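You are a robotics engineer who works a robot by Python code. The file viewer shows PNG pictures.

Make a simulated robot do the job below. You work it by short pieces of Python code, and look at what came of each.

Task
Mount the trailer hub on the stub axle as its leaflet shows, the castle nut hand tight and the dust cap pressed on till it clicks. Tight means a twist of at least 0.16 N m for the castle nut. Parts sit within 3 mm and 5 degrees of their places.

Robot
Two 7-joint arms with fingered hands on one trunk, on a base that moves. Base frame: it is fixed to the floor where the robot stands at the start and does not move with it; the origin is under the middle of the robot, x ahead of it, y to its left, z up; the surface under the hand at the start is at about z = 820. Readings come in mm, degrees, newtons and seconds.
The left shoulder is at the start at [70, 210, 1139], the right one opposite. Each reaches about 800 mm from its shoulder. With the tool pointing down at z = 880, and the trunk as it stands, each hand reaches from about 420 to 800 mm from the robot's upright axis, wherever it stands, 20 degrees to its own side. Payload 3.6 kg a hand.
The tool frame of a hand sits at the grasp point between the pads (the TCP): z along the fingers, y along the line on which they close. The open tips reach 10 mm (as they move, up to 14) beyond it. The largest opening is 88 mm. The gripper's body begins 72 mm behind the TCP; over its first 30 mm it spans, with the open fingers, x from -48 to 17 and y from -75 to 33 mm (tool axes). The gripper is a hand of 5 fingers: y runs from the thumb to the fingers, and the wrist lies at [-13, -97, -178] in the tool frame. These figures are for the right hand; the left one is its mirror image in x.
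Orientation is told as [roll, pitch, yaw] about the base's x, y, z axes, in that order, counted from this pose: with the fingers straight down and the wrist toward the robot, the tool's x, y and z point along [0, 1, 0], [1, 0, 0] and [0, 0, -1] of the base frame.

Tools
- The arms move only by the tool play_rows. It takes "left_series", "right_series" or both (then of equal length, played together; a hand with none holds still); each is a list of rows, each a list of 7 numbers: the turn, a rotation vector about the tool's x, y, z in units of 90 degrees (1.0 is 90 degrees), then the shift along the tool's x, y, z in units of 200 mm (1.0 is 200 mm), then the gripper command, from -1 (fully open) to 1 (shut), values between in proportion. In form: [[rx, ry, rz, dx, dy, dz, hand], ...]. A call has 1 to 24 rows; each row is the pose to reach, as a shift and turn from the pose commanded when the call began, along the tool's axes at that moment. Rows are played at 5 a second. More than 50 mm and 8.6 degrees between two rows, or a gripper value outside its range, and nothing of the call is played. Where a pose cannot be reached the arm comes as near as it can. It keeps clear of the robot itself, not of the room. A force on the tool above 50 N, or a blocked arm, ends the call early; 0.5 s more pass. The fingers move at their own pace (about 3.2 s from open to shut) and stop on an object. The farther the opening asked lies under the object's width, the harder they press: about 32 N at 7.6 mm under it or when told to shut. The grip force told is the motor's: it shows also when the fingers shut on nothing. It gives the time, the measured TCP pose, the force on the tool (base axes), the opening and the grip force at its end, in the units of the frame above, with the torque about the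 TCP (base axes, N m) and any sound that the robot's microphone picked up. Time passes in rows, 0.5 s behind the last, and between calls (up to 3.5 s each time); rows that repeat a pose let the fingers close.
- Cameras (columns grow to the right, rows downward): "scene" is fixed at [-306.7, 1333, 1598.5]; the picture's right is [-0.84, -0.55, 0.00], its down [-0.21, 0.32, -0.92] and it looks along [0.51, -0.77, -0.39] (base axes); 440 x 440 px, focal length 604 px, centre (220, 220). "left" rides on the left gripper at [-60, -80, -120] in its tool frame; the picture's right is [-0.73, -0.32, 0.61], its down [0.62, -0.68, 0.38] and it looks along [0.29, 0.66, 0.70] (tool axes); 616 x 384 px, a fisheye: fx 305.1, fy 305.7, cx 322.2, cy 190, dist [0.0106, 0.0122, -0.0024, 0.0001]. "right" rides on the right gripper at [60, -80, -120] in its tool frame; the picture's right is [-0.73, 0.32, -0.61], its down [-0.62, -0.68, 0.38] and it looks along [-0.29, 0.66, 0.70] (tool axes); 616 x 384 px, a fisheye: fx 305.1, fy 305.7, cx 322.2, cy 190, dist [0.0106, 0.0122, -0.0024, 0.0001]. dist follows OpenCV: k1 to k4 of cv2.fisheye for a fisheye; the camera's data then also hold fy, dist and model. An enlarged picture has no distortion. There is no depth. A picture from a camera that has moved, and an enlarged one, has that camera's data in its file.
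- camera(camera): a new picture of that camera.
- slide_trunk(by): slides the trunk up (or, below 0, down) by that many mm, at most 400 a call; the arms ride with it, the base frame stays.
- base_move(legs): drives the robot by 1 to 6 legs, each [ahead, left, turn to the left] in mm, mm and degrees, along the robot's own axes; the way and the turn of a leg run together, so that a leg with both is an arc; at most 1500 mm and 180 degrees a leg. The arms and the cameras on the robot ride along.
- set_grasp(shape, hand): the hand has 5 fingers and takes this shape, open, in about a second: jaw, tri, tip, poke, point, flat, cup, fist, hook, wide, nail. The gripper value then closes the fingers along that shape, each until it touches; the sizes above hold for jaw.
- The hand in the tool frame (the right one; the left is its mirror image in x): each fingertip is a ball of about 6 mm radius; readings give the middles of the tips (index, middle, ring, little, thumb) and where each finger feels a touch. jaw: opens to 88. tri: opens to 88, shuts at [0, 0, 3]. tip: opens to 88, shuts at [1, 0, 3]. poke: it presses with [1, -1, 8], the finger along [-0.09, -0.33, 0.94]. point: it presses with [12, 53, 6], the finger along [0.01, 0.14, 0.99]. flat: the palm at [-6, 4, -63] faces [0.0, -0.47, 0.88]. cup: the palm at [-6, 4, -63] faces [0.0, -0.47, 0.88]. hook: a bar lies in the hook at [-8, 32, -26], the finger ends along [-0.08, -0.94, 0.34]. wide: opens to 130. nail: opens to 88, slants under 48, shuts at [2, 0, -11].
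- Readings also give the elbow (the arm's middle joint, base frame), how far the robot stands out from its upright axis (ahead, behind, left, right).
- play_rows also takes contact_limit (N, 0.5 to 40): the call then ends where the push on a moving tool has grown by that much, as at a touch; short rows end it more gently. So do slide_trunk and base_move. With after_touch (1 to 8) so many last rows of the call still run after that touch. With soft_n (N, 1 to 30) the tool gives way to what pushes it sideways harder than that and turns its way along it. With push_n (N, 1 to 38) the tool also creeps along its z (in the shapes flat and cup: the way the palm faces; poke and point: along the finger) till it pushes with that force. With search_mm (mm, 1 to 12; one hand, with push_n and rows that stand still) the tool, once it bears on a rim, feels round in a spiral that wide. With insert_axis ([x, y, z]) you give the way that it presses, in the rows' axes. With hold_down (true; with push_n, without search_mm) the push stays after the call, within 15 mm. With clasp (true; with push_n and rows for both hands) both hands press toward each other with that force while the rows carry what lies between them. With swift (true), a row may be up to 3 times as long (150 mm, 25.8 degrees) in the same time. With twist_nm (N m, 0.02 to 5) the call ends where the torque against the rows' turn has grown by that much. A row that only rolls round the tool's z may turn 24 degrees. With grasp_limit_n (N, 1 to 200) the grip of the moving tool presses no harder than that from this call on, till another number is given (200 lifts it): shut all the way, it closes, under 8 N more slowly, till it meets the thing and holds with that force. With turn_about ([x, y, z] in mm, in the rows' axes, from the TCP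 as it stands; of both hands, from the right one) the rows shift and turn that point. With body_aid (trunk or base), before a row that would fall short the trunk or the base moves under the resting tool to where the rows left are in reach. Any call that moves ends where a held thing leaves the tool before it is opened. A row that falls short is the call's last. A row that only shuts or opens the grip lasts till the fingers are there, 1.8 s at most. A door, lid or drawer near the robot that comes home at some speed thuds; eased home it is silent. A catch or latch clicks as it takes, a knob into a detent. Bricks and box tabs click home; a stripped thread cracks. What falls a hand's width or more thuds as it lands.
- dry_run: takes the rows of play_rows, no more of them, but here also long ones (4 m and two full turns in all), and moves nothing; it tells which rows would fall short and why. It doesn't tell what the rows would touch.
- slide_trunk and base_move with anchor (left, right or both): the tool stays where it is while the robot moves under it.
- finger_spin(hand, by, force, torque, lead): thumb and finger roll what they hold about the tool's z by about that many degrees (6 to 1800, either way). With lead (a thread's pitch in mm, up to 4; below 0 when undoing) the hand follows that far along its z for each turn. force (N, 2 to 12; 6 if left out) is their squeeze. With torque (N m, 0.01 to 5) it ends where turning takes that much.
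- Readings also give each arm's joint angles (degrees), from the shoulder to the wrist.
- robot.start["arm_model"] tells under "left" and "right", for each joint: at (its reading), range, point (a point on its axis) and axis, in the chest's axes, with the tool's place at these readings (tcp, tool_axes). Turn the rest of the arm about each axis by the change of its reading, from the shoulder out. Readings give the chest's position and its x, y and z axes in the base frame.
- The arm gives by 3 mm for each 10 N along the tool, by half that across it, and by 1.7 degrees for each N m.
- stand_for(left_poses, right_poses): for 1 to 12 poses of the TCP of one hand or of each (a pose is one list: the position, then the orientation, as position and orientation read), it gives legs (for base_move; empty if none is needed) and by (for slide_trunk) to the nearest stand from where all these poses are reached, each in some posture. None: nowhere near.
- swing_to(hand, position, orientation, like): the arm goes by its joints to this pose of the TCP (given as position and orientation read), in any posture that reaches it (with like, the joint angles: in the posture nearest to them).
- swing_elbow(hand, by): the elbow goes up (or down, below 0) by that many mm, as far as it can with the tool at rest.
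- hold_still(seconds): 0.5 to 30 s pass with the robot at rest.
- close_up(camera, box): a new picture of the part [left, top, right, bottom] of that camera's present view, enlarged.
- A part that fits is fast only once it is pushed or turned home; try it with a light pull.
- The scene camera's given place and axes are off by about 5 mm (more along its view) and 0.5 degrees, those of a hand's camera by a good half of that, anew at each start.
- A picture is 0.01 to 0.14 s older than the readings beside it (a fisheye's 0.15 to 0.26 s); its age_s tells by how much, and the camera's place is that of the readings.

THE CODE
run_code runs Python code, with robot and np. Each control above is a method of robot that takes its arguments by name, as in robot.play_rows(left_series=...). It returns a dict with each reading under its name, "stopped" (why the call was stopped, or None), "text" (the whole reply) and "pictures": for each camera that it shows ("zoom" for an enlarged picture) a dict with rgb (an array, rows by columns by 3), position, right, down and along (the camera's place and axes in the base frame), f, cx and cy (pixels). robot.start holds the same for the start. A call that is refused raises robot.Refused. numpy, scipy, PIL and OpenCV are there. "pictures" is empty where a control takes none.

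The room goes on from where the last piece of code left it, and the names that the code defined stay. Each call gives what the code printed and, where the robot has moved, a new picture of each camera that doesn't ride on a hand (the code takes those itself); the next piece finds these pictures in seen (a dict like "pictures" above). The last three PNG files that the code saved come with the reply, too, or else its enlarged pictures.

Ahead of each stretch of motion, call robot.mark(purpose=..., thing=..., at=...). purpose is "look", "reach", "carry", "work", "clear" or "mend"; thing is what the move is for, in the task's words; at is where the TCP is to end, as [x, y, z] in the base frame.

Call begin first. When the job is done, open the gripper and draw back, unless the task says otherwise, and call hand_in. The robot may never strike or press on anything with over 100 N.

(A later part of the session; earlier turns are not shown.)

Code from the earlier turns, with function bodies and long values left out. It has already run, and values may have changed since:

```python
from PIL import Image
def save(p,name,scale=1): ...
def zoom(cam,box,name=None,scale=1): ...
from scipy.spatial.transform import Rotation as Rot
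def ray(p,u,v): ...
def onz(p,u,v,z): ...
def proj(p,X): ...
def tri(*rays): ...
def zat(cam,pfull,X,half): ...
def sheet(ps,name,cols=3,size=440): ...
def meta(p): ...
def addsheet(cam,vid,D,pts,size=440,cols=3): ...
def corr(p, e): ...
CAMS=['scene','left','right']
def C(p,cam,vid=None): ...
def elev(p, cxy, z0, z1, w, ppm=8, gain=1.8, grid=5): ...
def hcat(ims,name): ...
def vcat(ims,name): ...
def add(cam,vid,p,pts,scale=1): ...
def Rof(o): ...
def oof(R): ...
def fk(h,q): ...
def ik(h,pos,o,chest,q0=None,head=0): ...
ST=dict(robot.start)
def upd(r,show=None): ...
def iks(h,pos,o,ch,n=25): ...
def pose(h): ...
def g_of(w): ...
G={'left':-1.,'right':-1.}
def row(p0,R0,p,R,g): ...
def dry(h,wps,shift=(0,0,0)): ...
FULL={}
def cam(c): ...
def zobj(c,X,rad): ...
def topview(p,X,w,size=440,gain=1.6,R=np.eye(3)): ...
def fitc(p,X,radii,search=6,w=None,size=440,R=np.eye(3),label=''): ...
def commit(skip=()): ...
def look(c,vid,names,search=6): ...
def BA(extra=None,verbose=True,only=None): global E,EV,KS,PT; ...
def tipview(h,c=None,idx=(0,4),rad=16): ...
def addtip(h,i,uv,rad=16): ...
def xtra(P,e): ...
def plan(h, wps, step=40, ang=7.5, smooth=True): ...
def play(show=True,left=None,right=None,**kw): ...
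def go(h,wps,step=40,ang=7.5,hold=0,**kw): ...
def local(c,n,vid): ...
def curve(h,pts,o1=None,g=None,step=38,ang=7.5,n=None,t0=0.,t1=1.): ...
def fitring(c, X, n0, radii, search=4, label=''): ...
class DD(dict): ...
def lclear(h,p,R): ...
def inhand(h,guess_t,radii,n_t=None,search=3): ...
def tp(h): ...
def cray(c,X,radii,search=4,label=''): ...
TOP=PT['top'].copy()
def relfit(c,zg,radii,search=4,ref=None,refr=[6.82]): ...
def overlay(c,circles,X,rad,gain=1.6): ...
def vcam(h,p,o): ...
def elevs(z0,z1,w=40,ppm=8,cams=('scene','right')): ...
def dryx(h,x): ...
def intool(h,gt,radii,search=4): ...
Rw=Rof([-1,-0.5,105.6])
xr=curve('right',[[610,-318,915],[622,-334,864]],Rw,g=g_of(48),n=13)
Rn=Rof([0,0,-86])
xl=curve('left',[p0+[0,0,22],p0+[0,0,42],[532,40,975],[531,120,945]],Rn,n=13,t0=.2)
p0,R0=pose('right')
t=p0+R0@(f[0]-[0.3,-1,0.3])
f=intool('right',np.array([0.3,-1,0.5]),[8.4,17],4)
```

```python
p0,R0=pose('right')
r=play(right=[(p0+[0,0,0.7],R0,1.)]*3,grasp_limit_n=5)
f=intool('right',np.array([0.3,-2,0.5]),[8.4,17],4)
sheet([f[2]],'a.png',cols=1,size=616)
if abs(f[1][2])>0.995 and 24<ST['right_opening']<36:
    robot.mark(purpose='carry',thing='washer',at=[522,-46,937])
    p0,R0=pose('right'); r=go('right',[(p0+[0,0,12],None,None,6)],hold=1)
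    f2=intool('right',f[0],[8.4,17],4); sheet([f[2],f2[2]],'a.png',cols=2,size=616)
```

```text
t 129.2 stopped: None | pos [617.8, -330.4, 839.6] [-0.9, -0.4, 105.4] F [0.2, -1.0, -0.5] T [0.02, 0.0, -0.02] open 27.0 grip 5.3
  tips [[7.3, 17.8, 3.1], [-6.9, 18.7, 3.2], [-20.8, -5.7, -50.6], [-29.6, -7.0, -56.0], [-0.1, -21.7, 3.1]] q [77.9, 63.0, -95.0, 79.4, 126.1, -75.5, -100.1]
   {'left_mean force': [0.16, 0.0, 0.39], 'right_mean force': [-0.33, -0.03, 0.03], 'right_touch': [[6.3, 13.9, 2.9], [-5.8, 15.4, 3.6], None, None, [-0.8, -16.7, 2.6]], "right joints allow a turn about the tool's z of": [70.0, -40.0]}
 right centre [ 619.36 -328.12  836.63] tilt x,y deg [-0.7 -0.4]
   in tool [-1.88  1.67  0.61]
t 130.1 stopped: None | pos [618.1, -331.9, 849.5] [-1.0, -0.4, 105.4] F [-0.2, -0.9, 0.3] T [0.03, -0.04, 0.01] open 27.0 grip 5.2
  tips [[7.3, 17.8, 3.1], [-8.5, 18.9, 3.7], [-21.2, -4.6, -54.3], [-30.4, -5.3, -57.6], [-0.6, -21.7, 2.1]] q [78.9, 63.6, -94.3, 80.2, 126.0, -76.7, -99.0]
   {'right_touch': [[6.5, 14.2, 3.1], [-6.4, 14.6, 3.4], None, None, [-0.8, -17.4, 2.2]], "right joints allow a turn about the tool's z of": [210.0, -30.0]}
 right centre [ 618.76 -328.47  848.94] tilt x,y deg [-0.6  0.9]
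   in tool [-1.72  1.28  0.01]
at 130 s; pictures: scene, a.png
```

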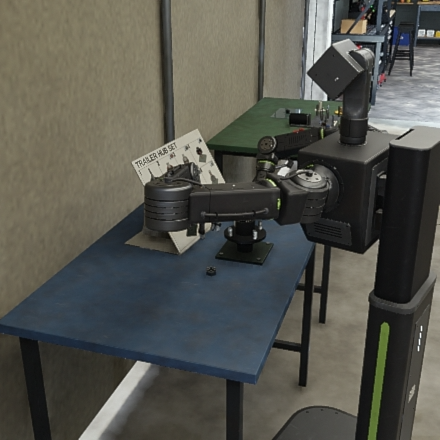

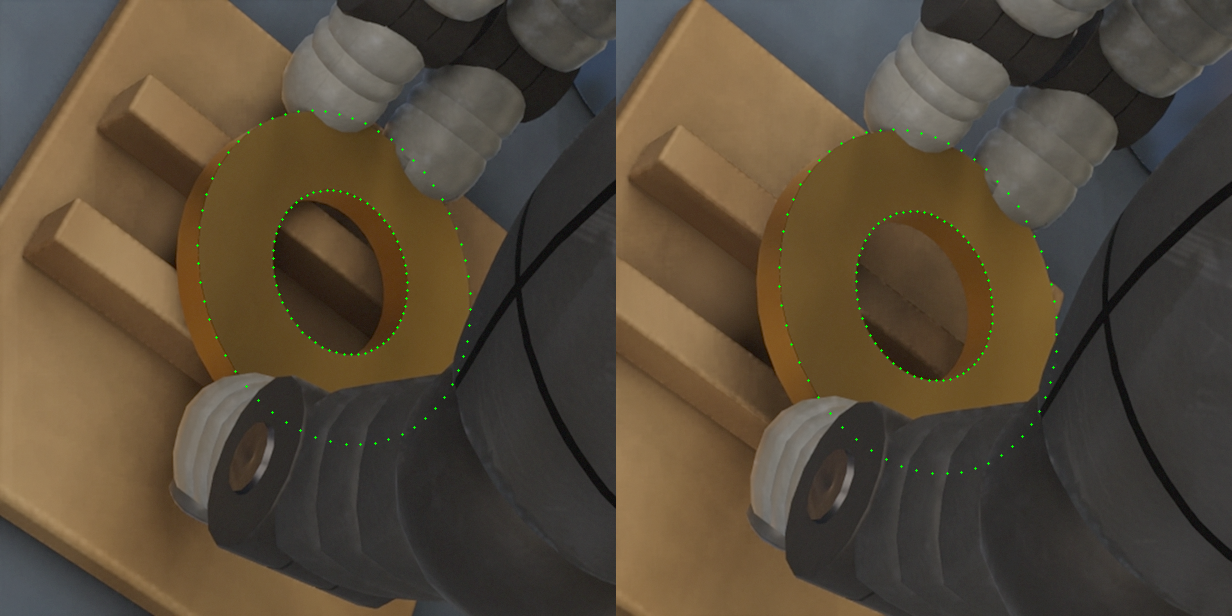

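```python
Ra=Rof([-1.2,-1.0,85]); x=curve('right',[[600,-295,900],[555,-170,962],[522.5,-48,967]],Ra,step=22)
if dryx('right',x):
    r=play(right=x+[x[-1]]*5)
    f3=intool('right',f2[0],[8.4,17]); cam('scene'); cam('left'); hcat(elevs(915,995,cams=('left','right')),'a.png'); Image.fromarray(f3[2]).save('b.png')
    for c in('left','right'): d=TOP-FULL[c]['position']; print(c,np.degrees(np.arctan2(d[1],d[0])))
```

```text
every row is in reach
t 134.7 stopped: None | pos [522.3, -45.4, 968.0] [-1.3, -1.0, 85.4] F [-0.1, 0.0, -0.4] T [0.0, 0.01, 0.01] open 27.0 grip 4.5
  tips [[7.3, 17.8, 3.1], [-8.5, 18.9, 3.7], [-21.2, -4.6, -54.3], [-30.4, -5.3, -57.6], [-0.6, -21.7, 2.1]] q [98.1, 49.1, -97.3, 129.0, 97.3, -47.9, -8.6]
   {'left_mean force': [-0.12, 0.09, -0.19], 'right_mean force': [0.06, -0.04, -0.47], 'right_touch': [[6.4, 13.9, 2.8], [-6.6, 14.5, 2.6], None, None, [-1.7, -17.5, 1.8]], "right joints allow a turn about the tool's z of": [200.0, -140.0]}
 right centre [524.28 -44.03 967.7 ] tilt x,y deg [0.2 0.8]
   in tool [-1.67  1.39  0.11]
left -77.30435527512007
right 46.25457627275086
at 135 s; pictures: scene, a.png, b.png
```

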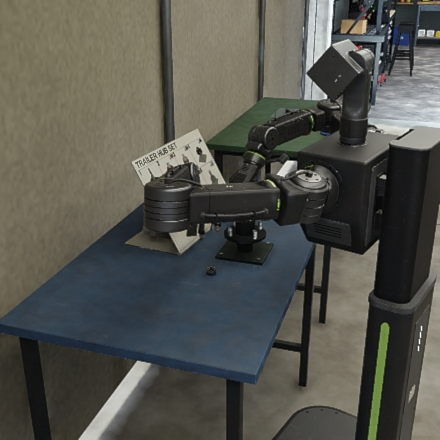

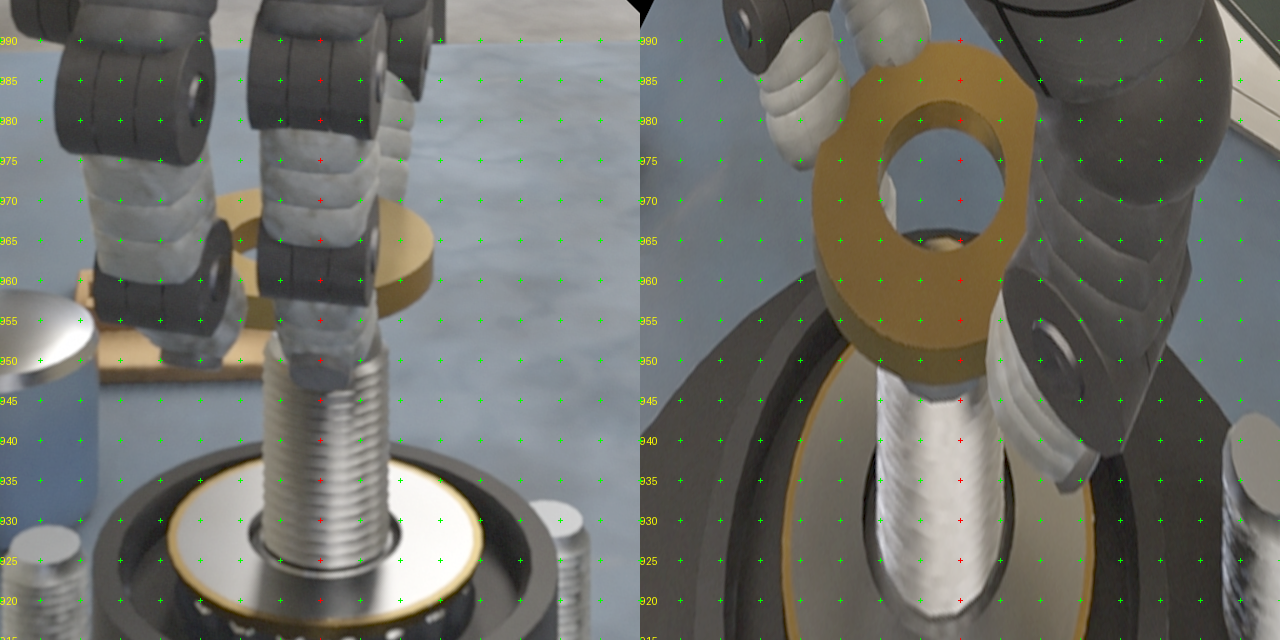

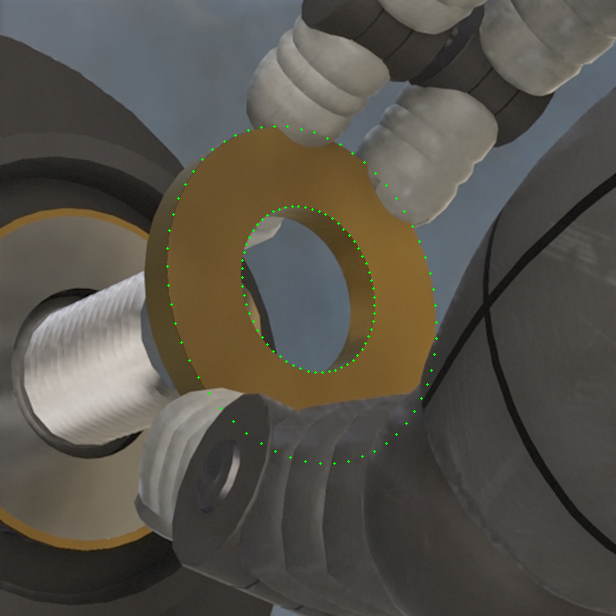

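```python
def solve2(a1,s1,a2,s2):
    A=np.array([[np.sin(np.radians(a)),-np.cos(np.radians(a))] for a in(a1,a2)]); return np.linalg.solve(A,[s1,s2])
fb=fitring('right',np.r_[TOP[:2]+[-1,3],929],[0,0,1],[9.7,19.5],5)
p0,R0=pose('right'); t=p0+[-3.0,-2.8,-6]
r=go('right',[(t,None,None,2)],contact_limit=2.5,hold=3)
f3=intool('right',f2[0],[8.4,17]); fb=fitring('right',np.r_[TOP[:2]+[-1,3],929],[0,0,1],[9.7,19.5],5); cam('left'); hcat(elevs(915,995,cams=('left','right')),'a.png');
```

```text
right centre [521.64 -46.24 929.29] tilt x,y deg [0.6 0.3]
t 136.3 stopped: None | pos [518.1, -49.6, 962.1] [-1.2, -1.0, 85.5] F [0.4, 0.4, -0.1] T [0.01, 0.02, 0.03] open 27.0 grip 4.8
  tips [[7.3, 17.8, 3.1], [-8.5, 18.9, 3.7], [-21.2, -4.6, -54.3], [-30.4, -5.3, -57.6], [-0.6, -21.7, 2.1]] q [97.4, 49.8, -97.8, 129.9, 96.1, -47.5, -8.4]
   {'left_mean force': [-0.02, 0.18, -0.37], 'right_mean force': [-0.06, 0.02, -0.09], 'right_touch': [[6.1, 14.0, 2.8], [-7.0, 15.2, 2.6], None, None, [-1.1, -16.9, 2.0]], "right joints allow a turn about the tool's z of": [190.0, -150.0]}
 right centre [520.98 -46.54 961.38] tilt x,y deg [0.5 0.4]
   in tool [-1.83  1.65  0.56]
 right centre [521.74 -45.89 928.87] tilt x,y deg [1.2 0.1]
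at 136 s; pictures: scene, a.png
```

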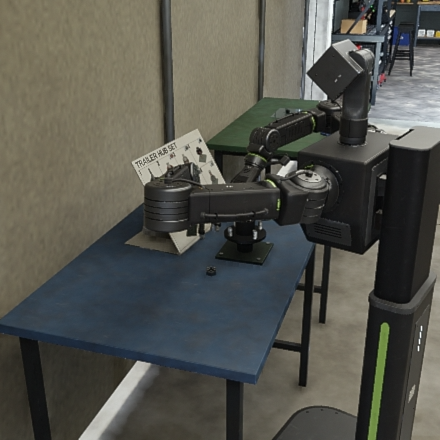

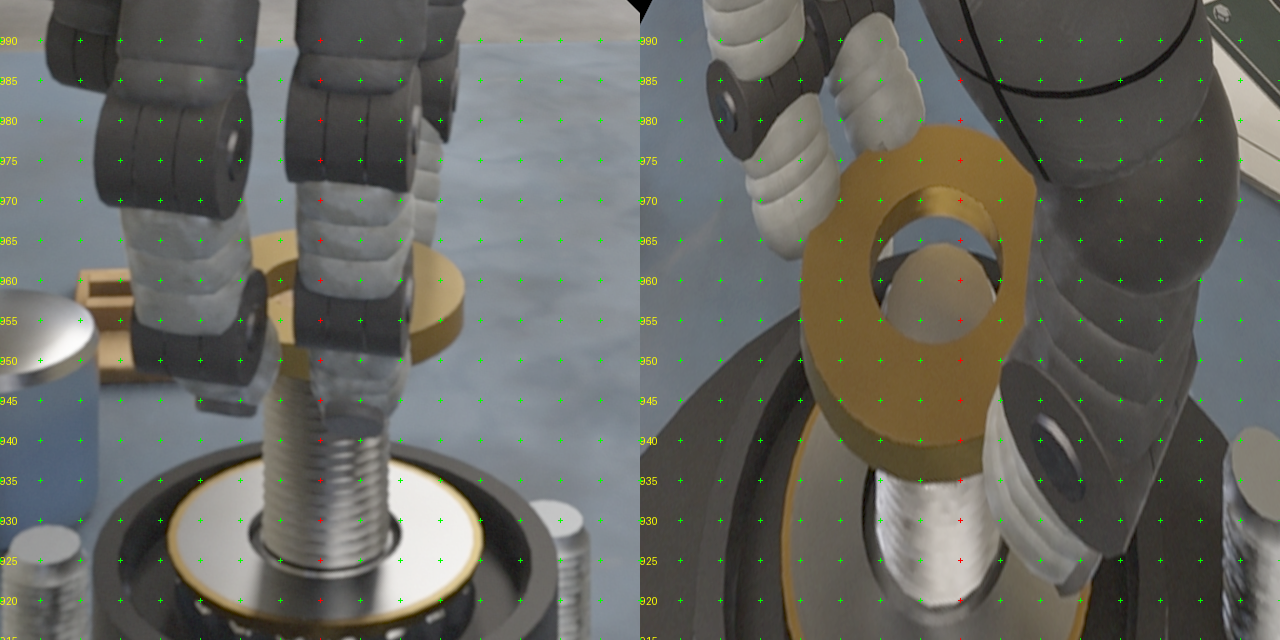

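```python
p0,R0=pose('right')
r=go('right',[(p0+[0.3,0,-3],None,None,1.5),(p0+[0.3,0,-27],None,None,1.6)],contact_limit=2.5,hold=1)
f3=intool('right',f2[0],[8.4,17]); cam('left'); hcat(elevs(905,985,cams=('left','right')),'a.png');
```

```text
t 140.5 stopped: stopped in row 18 (right hand): the force on the tool changed by as much as was asked; the commanded pose now lies on the row's line, as far along as the tool got | pos [519.4, -48.9, 937.6] [-1.3, -1.0, 85.5] F [0.1, -0.1, -0.4] T [0.02, -0.01, 0.01] open 27.4 grip 4.9
  tips [[7.3, 17.8, 3.1], [-8.5, 18.9, 3.7], [-21.2, -4.6, -54.3], [-30.4, -5.3, -57.6], [0.6, -22.1, 2.0]] q [94.4, 49.6, -99.5, 129.6, 92.0, -45.6, -8.2]
   {'right_touch': [[6.1, 13.8, 3.0], [-7.1, 15.0, 3.8], None, None, [-0.3, -17.2, 2.0]], "right joints allow a turn about the tool's z of": [190.0, -160.0], 'stopped in row 18 (right hand)': "the force on the tool changed by as much as was asked; the commanded pose now lies on the row's line, as far along as the tool got"}
 right centre [522.54 -45.38 933.37] tilt x,y deg [ 0.3 -1.6]
   in tool [-3.27  3.7   4.18]
at 140 s; pictures: scene, a.png
```

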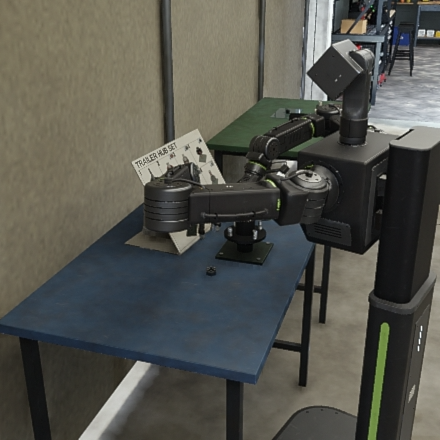

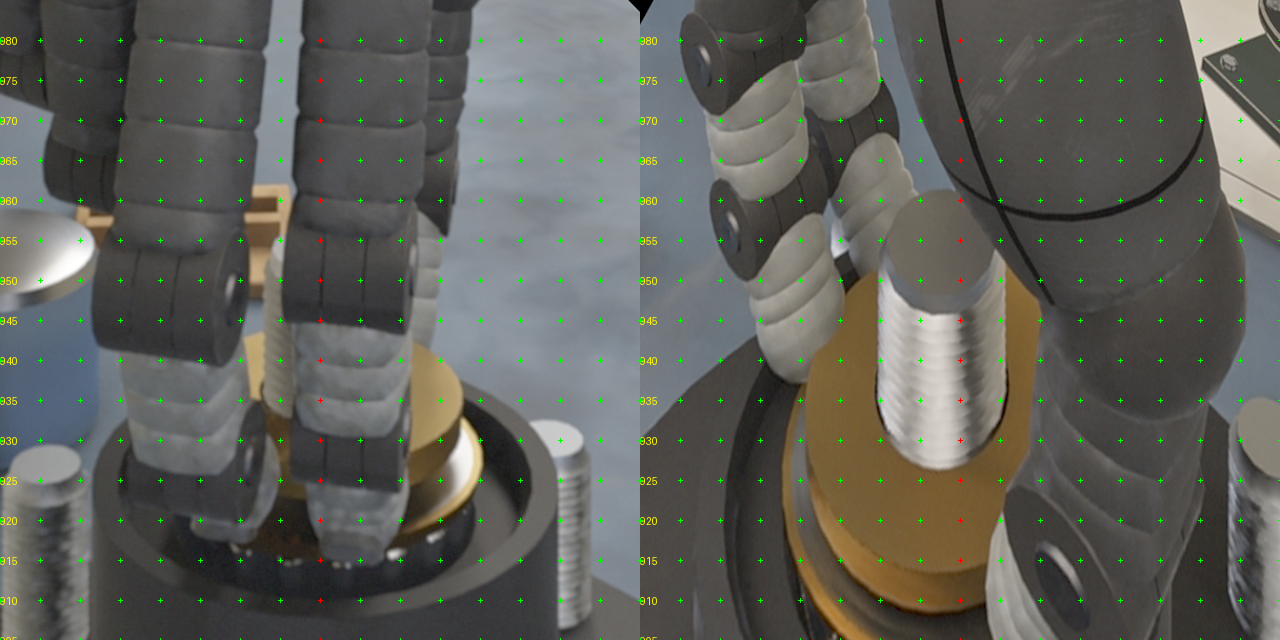

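```python
p0,R0=pose('right'); park=[610,-250,940]; Rc_=Rof([0,0,100])
print(proj(vcam('right',park,[0,0,100]),[TOP+[0,0,dz] for dz in(40,0,-30)]).round(0).tolist(),lclear('right',np.array([641,-243,850]),Rc_))
robot.mark(purpose='clear',thing='washer',at=park)
r=play(right=[(p0+[0,0,1],R0,g_of(64))]*2)
p0,R0=pose('right'); x=curve('right',[p0+[0,0,20],p0+[0,0,38],[560,-150,970],park],Rc_,n=13,t0=.2)
if dryx('right',x):
    r=play(right=x+[x[-1]]*2)
    cam('right'); cam('left'); hcat(elevs(905,975,cams=('left','right')),'a.png')
    z=C(zobj('left',PT['nut'],35),'left'); Image.fromarray(topview(z,np.r_[PT['nut'][:2],831.5],25,800)).save('b.png'); print(PT['nut'],tp('left')[0])
```

```text
[[387.0, 7.0], [359.0, 34.0], [339.0, 52.0]] [57, 68, 86, 89, 164, 64, 70, 78]
t 142.3 stopped: None | pos [519.1, -48.4, 938.1] [-1.3, -1.0, 85.5] F [0.1, 0.5, 0.1] T [0.0, -0.01, -0.01] open 64.5 grip 0.0
  tips [[6.7, 37.6, 2.8], [-6.6, 37.4, 3.4], [-21.3, -5.7, -46.6], [-30.3, -6.7, -51.5], [-0.3, -38.7, 3.1]] q [94.4, 49.5, -99.4, 129.7, 91.9, -45.6, -8.0]
   {"right joints allow a turn about the tool's z of": [190.0, -160.0]}
every row is in reach
t 145.4 stopped: None | pos [610.0, -253.0, 939.1] [0.0, -0.5, 99.9] F [-0.7, -0.2, -0.4] T [0.02, 0.0, 0.01] open 65.1 grip 0.1
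  tips [[7.2, 38.2, 2.6], [-6.6, 37.4, 3.4], [-21.0, -5.9, -46.7], [-30.3, -6.7, -51.5], [-0.3, -38.7, 3.1]] q [88.9, 64.2, -91.5, 96.8, 124.8, -74.6, -73.5]
   {'left_mean force': [0.15, 0.39, 0.5], 'right_mean force': [0.17, -0.53, -0.38], "right joints allow a turn about the tool's z of": [190.0, -40.0]}
[529.25466029 117.26315759 829.41084892] [531.90851769 118.94081403 945.11393992]
at 145 s; pictures: scene, a.png, b.png
```

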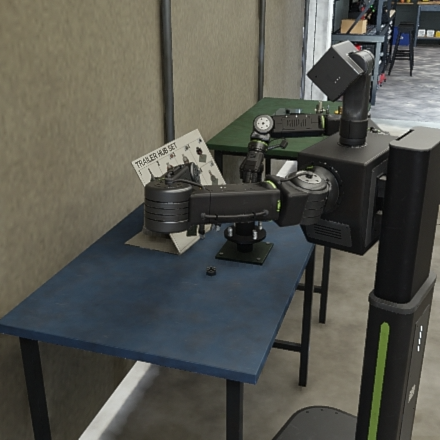

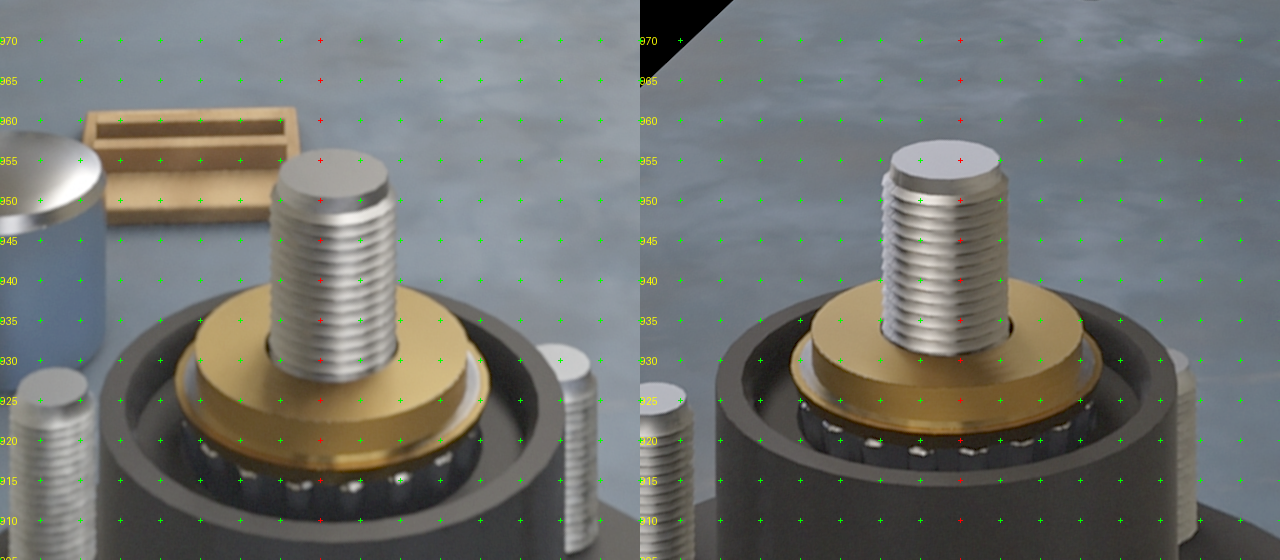

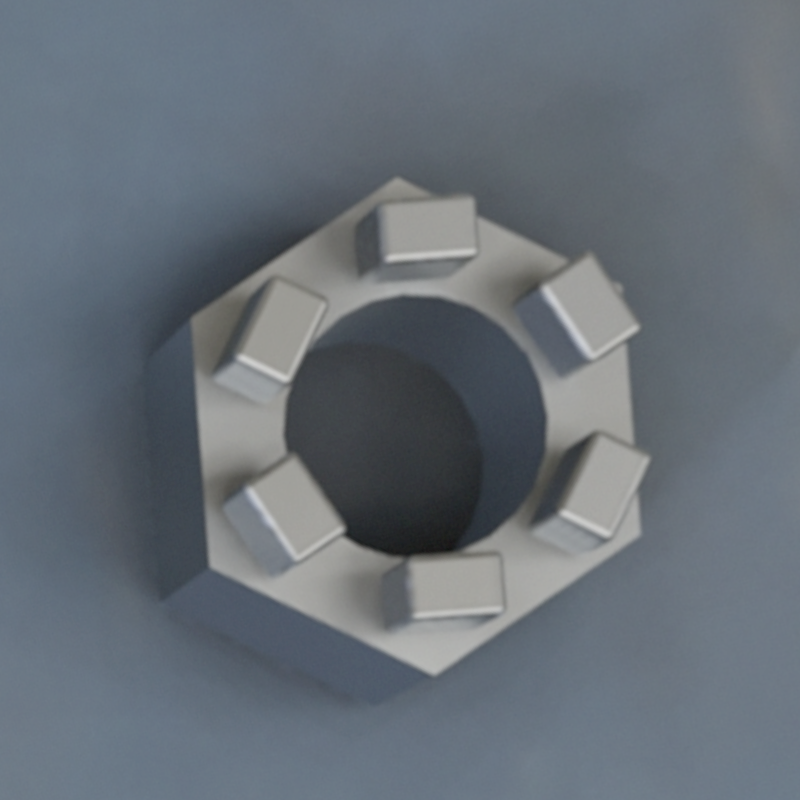

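```python
robot.mark(purpose='reach',thing='castle nut',at=[528,116,831])
upd(robot.set_grasp(shape='tip',hand='left'),'left'); G['left']=-1.
p0,R0=pose('left'); Rn=Rof([0,0,-85.7]); t=p0+np.array([527.6,116.3,856])-tp('left')[0]
x=curve('left',[t],Rn,g=g_of(43),n=8)
r=play(left=x+[x[-1]]*4)
cam('left'); pc,Rc=tp('left'); f=intool('left',Rc.T@(np.array([527.6,116.3,831.5])-pc),[8.2],5); cam('scene')
z=C(zobj('left',pc+Rc@f[0],30),'left')
sheet([f[2],topview(z,pc+Rc@f[0],25,600),zobj('scene',PT['nut']+[0,0,20],45)],'a.png',cols=3,size=500)
```

```text
t 146.3 stopped: None | pos [532.4, 119.0, 944.9] [0.1, 0.0, -85.9] F [-0.1, 0.1, -0.8] T [-0.01, -0.02, -0.01] open 86.1 grip 0.1
  tips [[-0.6, 47.9, 2.3], [8.6, -3.0, -37.8], [21.0, -5.8, -46.4], [29.9, -5.1, -52.1], [0.4, -49.7, 1.4]] q [103.2, 62.4, -107.2, 128.0, 107.9, -48.1, -28.3]
t 149.3 stopped: None | pos [529.5, 117.9, 855.9] [0.1, 0.0, -85.9] F [-0.8, -0.3, 0.0] T [-0.02, 0.02, 0.02] open 42.4 grip 0.2
  tips [[0.3, 27.7, 3.7], [6.4, -3.0, -39.9], [21.0, -5.8, -46.4], [31.3, -6.7, -51.2], [-0.4, -28.7, 2.6]] q [91.6, 59.5, -113.5, 125.0, 95.1, -37.3, -28.9]
   {'left_mean force': [-0.24, 0.08, -0.19], 'right_mean force': [-0.08, -0.02, -0.12], "left joints allow a turn about the tool's z of": [170.0, -80.0]}
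 left centre [528.   117.04 832.21] tilt x,y deg [-0.1  0.1]
   in tool [-0.35  0.51 22.37]
at 149 s; pictures: scene, a.png
```

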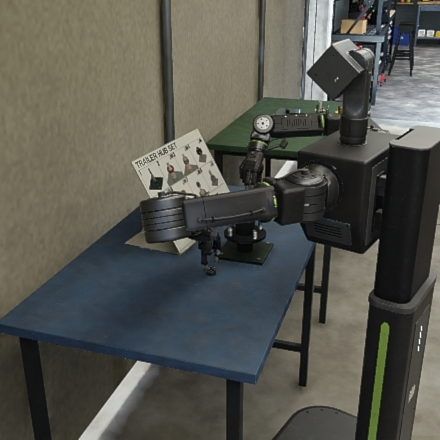

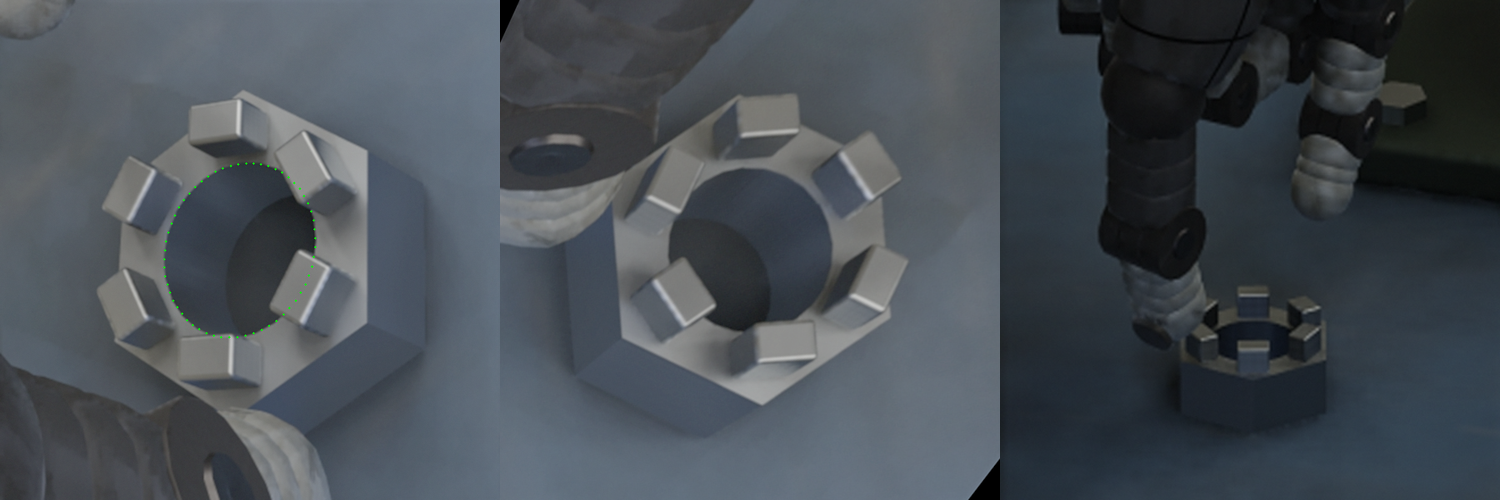

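```python
p0,R0=pose('left'); t=p0+R0@[-0.3,0.9,26]
r=go('left',[(t+[0,0,15],None,None,5),(t+[0,0,6],None,None,4),(t,None,None,1.3)],contact_limit=2.5,hold=2)
f=intool('left',np.array([0,-.5,-1.3]),[8.2],4); cam('scene'); sheet([f[2],zobj('scene',PT['nut']+[0,0,10],35)],'a.png',cols=2,size=600)
```

```text
t 152.1 stopped: None | pos [529.4, 116.2, 829.5] [0.1, 0.0, -85.9] F [-0.1, -0.3, 0.8] T [-0.01, 0.02, -0.02] open 42.4 grip 0.0
  tips [[0.3, 27.7, 3.7], [6.4, -3.0, -39.9], [21.0, -5.8, -46.4], [31.3, -6.7, -51.2], [-0.4, -28.7, 2.6]] q [88.3, 58.0, -114.4, 122.9, 92.5, -34.7, -29.2]
   {'left_mean force': [0.27, 0.0, 0.2], 'right_mean force': [0.25, 0.18, -0.1], "left joints allow a turn about the tool's z of": [180.0, -80.0]}
 left centre [527.43 115.61 831.07] tilt x,y deg [-0.1  0. ]
   in tool [-0.81 -0.55 -1.19]
at 152 s; pictures: scene, a.png
```

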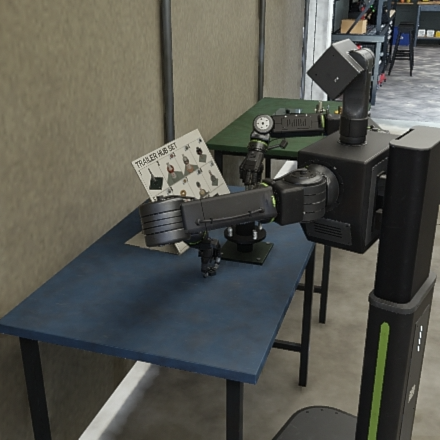

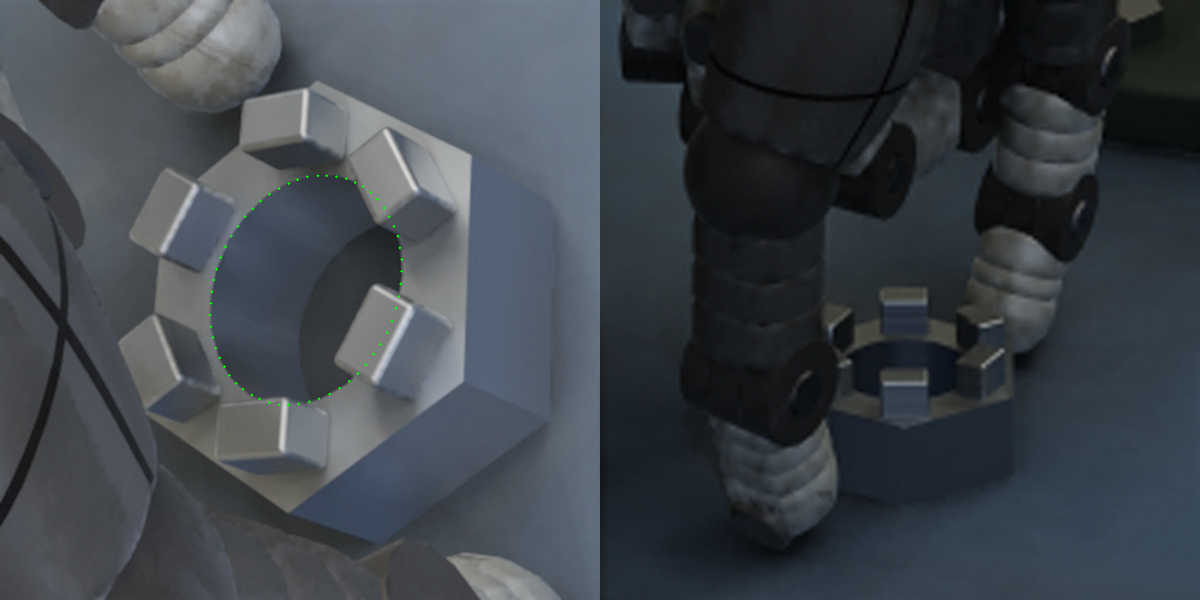

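```python
p0,R0=pose('left')
r=play(left=[(p0+R0@[-0.5,0,0],R0,1.)]*3,grasp_limit_n=6)
f=intool('left',np.array([0,-.5,-1.3]),[8.2],4)
robot.mark(purpose='carry',thing='castle nut',at=[521,-50,961])
p0,R0=pose('left'); r=go('left',[(p0+[0,0,14],None,None,7)],hold=1)
f2=intool('left',f[0],[8.2],4); cam('scene'); sheet([f[2],f2[2],zobj('scene',PT['nut']+[0,0,18],35)],'a.png',cols=3,size=500)
```

```text
t 154.3 stopped: None | pos [529.2, 116.2, 829.7] [0.1, 0.0, -85.9] F [0.5, -0.3, -0.3] T [0.0, 0.02, 0.04] open 23.6 grip 6.1
  tips [[0.0, 17.1, 3.3], [7.0, -2.6, -48.1], [21.2, -6.2, -53.2], [31.7, -6.1, -57.9], [0.0, -18.8, 2.0]] q [88.3, 58.1, -114.4, 123.0, 92.5, -34.7, -29.2]
   {'left_mean force': [-0.15, 0.06, -0.09], 'left_touch': [[-0.6, 12.6, 3.4], None, None, None, [-0.8, -13.3, 1.9]], 'right_mean force': [-0.14, 0.49, 0.05], "left joints allow a turn about the tool's z of": [180.0, -80.0]}
 left centre [526.99 116.85 832.19] tilt x,y deg [-0.6 -1.1]
   in tool [-0.87 -1.81 -2.09]
t 155.4 stopped: None | pos [526.4, 116.1, 844.5] [0.1, 0.0, -85.9] F [-0.5, 0.1, -0.9] T [0.05, -0.02, 0.02] open 21.5 grip 5.4
  tips [[0.0, 17.1, 3.3], [7.0, -1.7, -48.6], [21.4, -3.6, -54.8], [31.0, -3.6, -59.3], [0.1, -18.7, 2.9]] q [89.8, 59.1, -113.4, 124.6, 93.2, -36.4, -28.3]
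   {'left_touch': [[0.1, 12.9, 3.2], None, None, None, [0.2, -14.2, 2.9]], "left joints allow a turn about the tool's z of": [180.0, -80.0]}
 left centre [526.39 117.57 846.17] tilt x,y deg [-0.8 -1.1]
   in tool [-0.88 -1.83 -2.07]
at 155 s; pictures: scene, a.png
```

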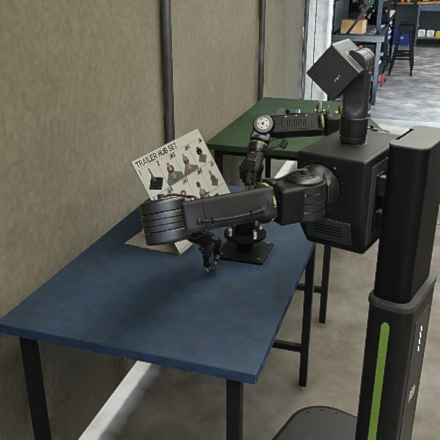

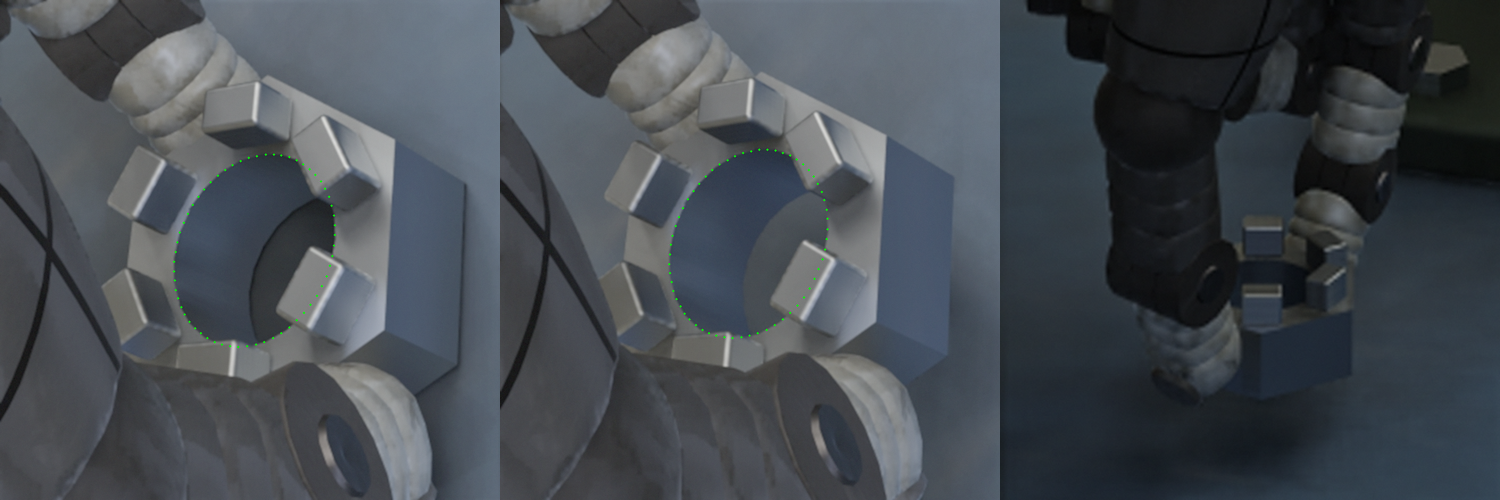

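```python
p0,R0=pose('left'); Ra=Rot.from_euler('z',36,degrees=True).as_matrix()@Rot.align_vectors([[0,0,1]],[f2[1]*[.6,.6,1]])[0].as_matrix()@R0
t=np.array([521.6,-49,971])-Ra@[-0.9,-1.8,0]
x=curve('left',[[530,100,910],[527,40,968],t],Ra,step=18)
if dryx('left',x):
    r=play(left=x+[x[-1]]*6)
    f3=intool('left',f2[0],[8.2]); cam('scene'); cam('right'); hcat(elevs(925,990,w=28,ppm=9,cams=('scene','right','left')),'a.png')
    for c in CAMS: d=TOP-FULL[c]['position']; print(c,np.degrees(np.arctan2(d[1],d[0])))
```

```text
every row is in reach
t 160.4 stopped: None | pos [525.9, -50.1, 972.2] [-0.2, -0.5, -49.7] F [-0.1, 0.0, 0.1] T [-0.01, 0.03, 0.03] open 21.1 grip 5.7
  tips [[0.0, 17.1, 3.3], [7.0, -1.7, -48.6], [21.4, -3.6, -54.8], [31.0, -3.6, -59.3], [-0.8, -18.9, 3.1]] q [104.6, 27.1, -100.9, 130.3, 63.1, -58.1, 65.3]
   {'left_mean force': [-0.03, 0.1, -0.46], 'left_touch': [[0.1, 11.8, 2.9], None, None, None, [-1.2, -13.9, 2.5]], 'right_mean force': [0.16, 0.02, 0.13], "left joints allow a turn about the tool's z of": [130.0, -110.0]}
 left centre [523.45 -51.38 972.67] tilt x,y deg [-0.6  0.9]
   in tool [-1.55 -2.04 -1.85]
scene -59.051478880002264
left -12.940934238681375
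right 98.16509069545498
at 160 s; pictures: scene, a.png
```

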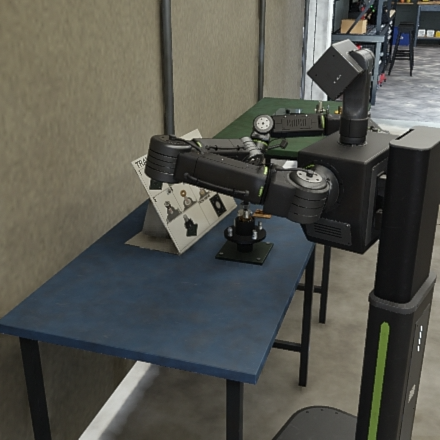

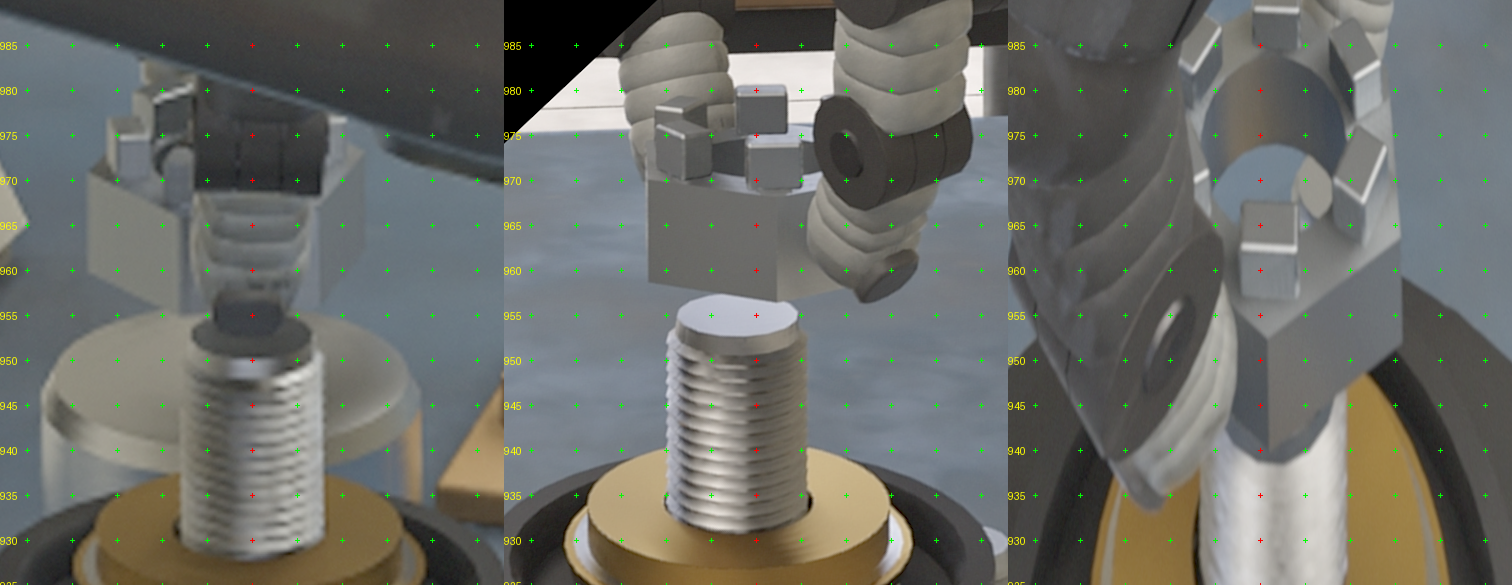

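```python
p0,R0=pose('left')
r=go('left',[(p0+[-3.6,1.1,-3],None,None,1.7)],contact_limit=2.5,hold=3)
cam('left'); cam('scene'); cam('right'); hcat(elevs(925,990,w=28,ppm=9,cams=('scene','right','left')),'a.png');
```

```text
t 161.8 stopped: None | pos [521.0, -48.7, 968.1] [-0.2, -0.5, -49.7] F [-0.2, 0.6, -1.1] T [-0.06, 0.01, 0.0] open 21.1 grip 6.0
  tips [[0.0, 17.1, 3.3], [7.0, -1.7, -48.6], [21.4, -3.6, -54.8], [31.0, -3.6, -59.3], [-1.2, -17.3, 2.9]] q [104.1, 27.2, -101.2, 131.2, 61.9, -58.5, 66.3]
   {'left_mean force': [0.09, 0.17, -0.24], 'left_touch': [[0.0, 13.2, 3.5], None, None, None, [-0.6, -13.2, 3.5]], 'right_mean force': [-0.29, -0.19, -0.15], "left joints allow a turn about the tool's z of": [130.0, -110.0]}
at 162 s; pictures: scene, a.png
```

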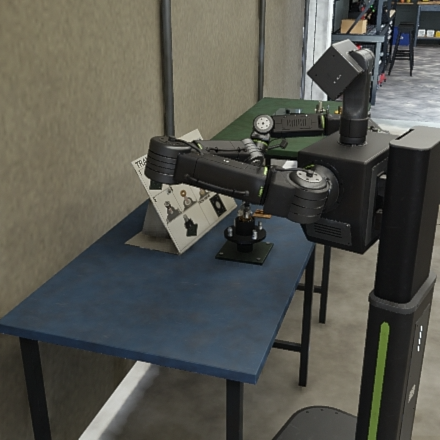

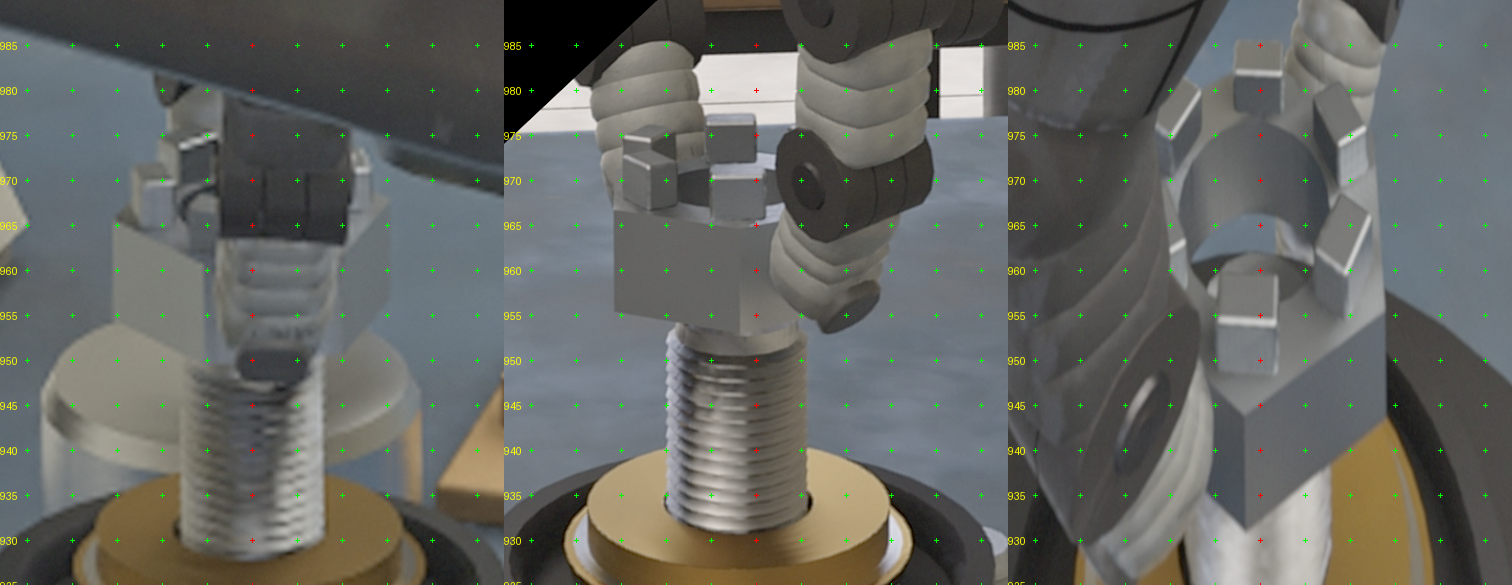

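```python
p0,R0=pose('left')
r=go('left',[(p0+[0.2,-0.4,-2],None,None,1),(p0+[0.2,-0.4,-11],None,None,0.8)],contact_limit=3.5,hold=2)
def nutview(name='a.png',z0=920,z1=985):
    cam('left'); cam('scene'); cam('right'); hcat(elevs(z0,z1,w=28,ppm=9,cams=('scene','right','left')),name)
nutview()
```

```text
t 165.7 stopped: None | pos [522.3, -49.1, 956.0] [-0.3, -0.4, -49.8] F [-0.8, -0.7, 0.1] T [-0.01, -0.02, 0.0] open 21.0 grip 5.8
  tips [[0.0, 17.1, 3.3], [7.0, -1.7, -48.6], [21.4, -3.6, -54.8], [31.0, -3.6, -59.3], [0.1, -17.5, 3.1]] q [102.5, 27.0, -102.1, 131.2, 59.5, -58.4, 66.9]
   {'left_mean force': [-0.06, -0.33, -0.17], 'left_touch': [[-0.2, 13.0, 2.4], None, None, None, [0.3, -13.8, 3.3]], 'right_mean force': [0.11, 0.21, -0.21], "left joints allow a turn about the tool's z of": [140.0, -110.0]}
at 166 s; pictures: scene, a.png
```

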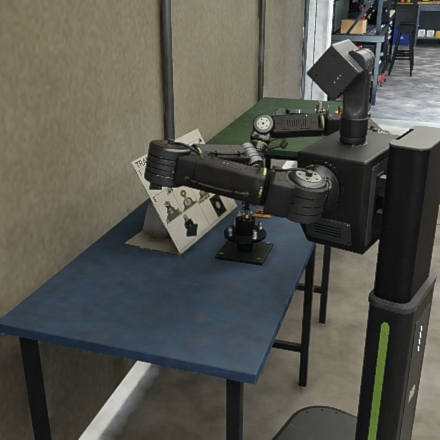

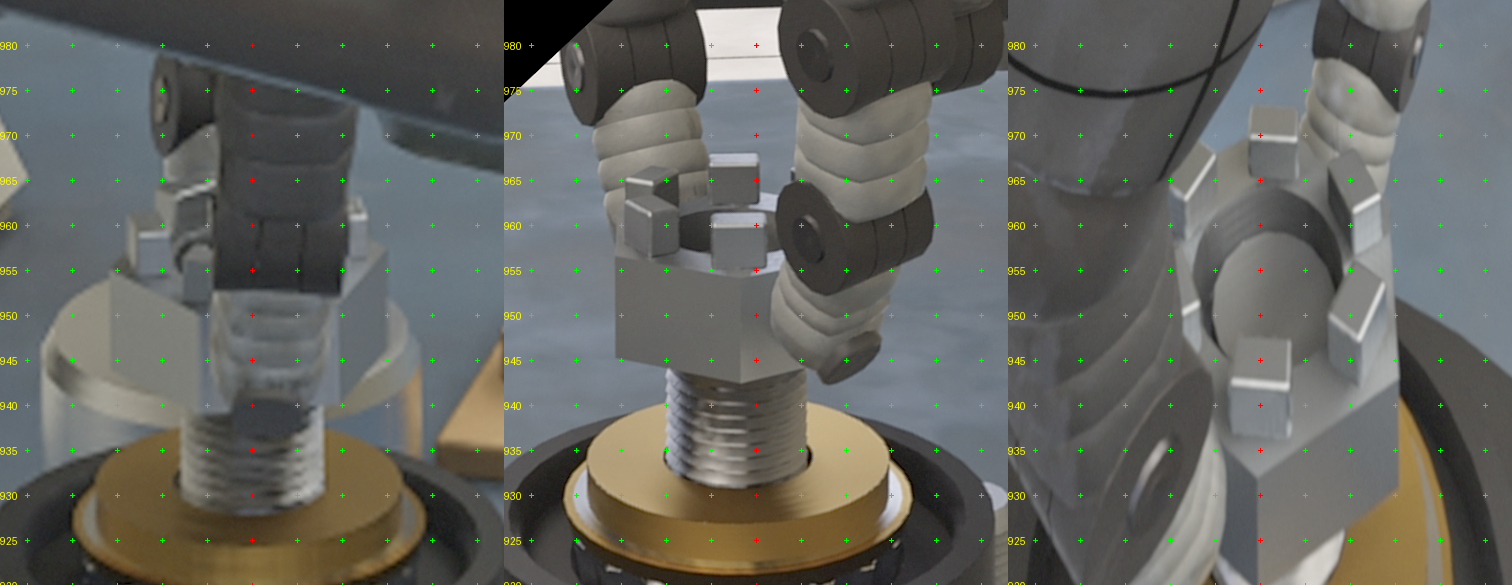

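```python
p0,R0=pose('left')
r=go('left',[(p0+[-0.1,-0.2,-14],None,None,0.8)],contact_limit=3.5,hold=2)
nutview(z0=915,z1=980)
```

```text
t 168.7 stopped: stopped in row 12 (left hand): the force on the tool changed by as much as was asked; the commanded pose now lies on the row's line, as far along as the tool got | pos [521.2, -49.1, 948.7] [-0.3, -0.4, -49.8] F [-0.7, -0.2, 0.1] T [0.02, -0.01, 0.0] open 21.2 grip 5.6
  tips [[0.0, 17.1, 3.3], [7.0, -1.7, -48.6], [21.4, -3.6, -54.8], [31.0, -3.6, -59.3], [0.1, -17.5, 3.1]] q [101.4, 26.8, -102.6, 131.0, 58.0, -58.4, 67.3]
   {'left_touch': [[-0.9, 13.3, 3.1], None, None, None, [-0.2, -14.4, 3.4]], "left joints allow a turn about the tool's z of": [140.0, -110.0], 'stopped in row 12 (left hand)': "the force on the tool changed by as much as was asked; the commanded pose now lies on the row's line, as far along as the tool got"}
at 169 s; pictures: scene, a.png
```

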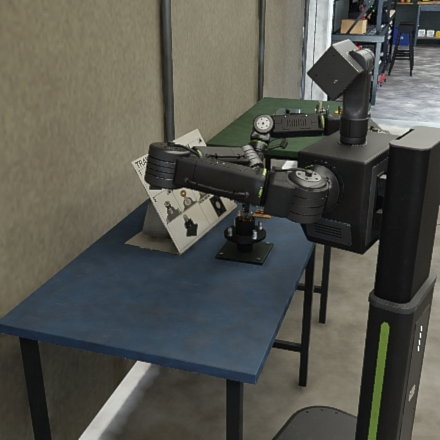

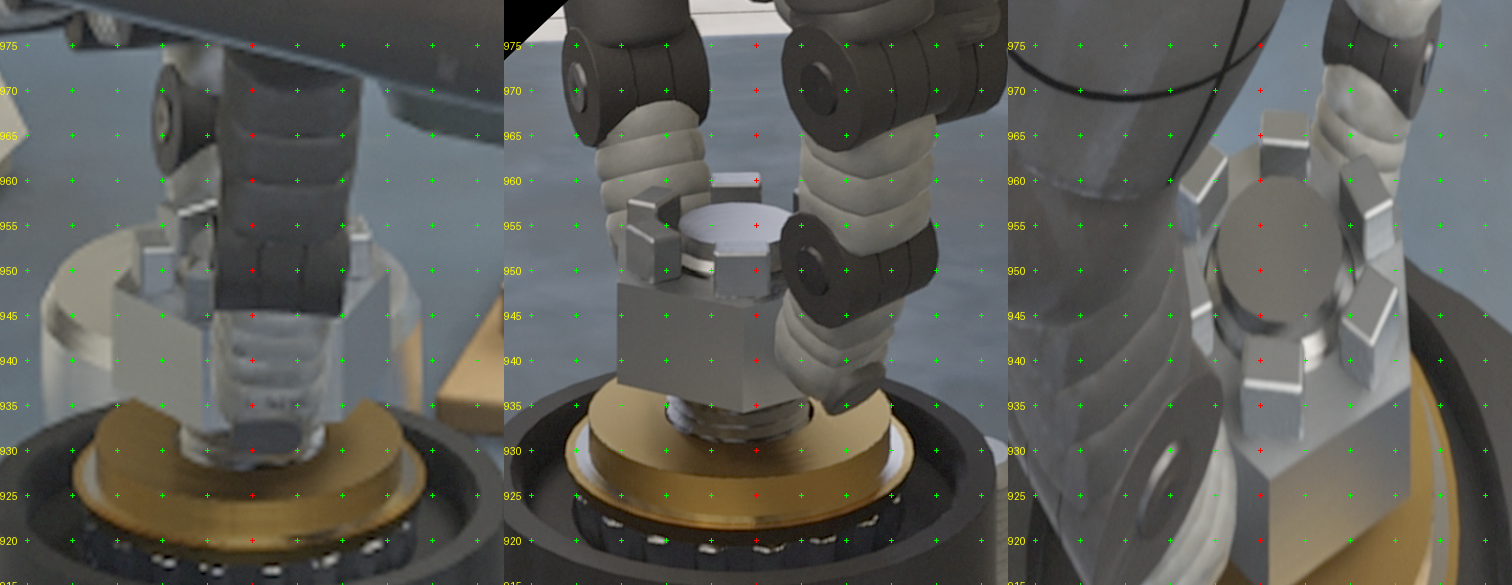

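```python
robot.mark(purpose='work',thing='castle nut',at=[521,-49,943])
r=upd(robot.finger_spin(hand='left',by=360,force=6,torque=0.2,lead=1.5),'left')
nutview(z0=915,z1=980)
```

```text
t 191.1 stopped: None | pos [524.0, -49.1, 948.3] [-0.3, -0.4, -49.8] F [0.6, -0.4, -0.5] T [-0.01, -0.02, 0.02] open 28.2 grip 0.1
  tips [[0.0, 21.0, 4.1], [6.4, -1.2, -42.6], [20.7, -5.5, -48.8], [31.0, -5.1, -55.1], [-0.6, -21.9, 2.8]] q [101.2, 26.9, -102.8, 131.0, 57.6, -58.2, 67.2]
   {'fingers rolled': 361.0, 'strokes': 11}
at 191 s; pictures: scene, a.png
```

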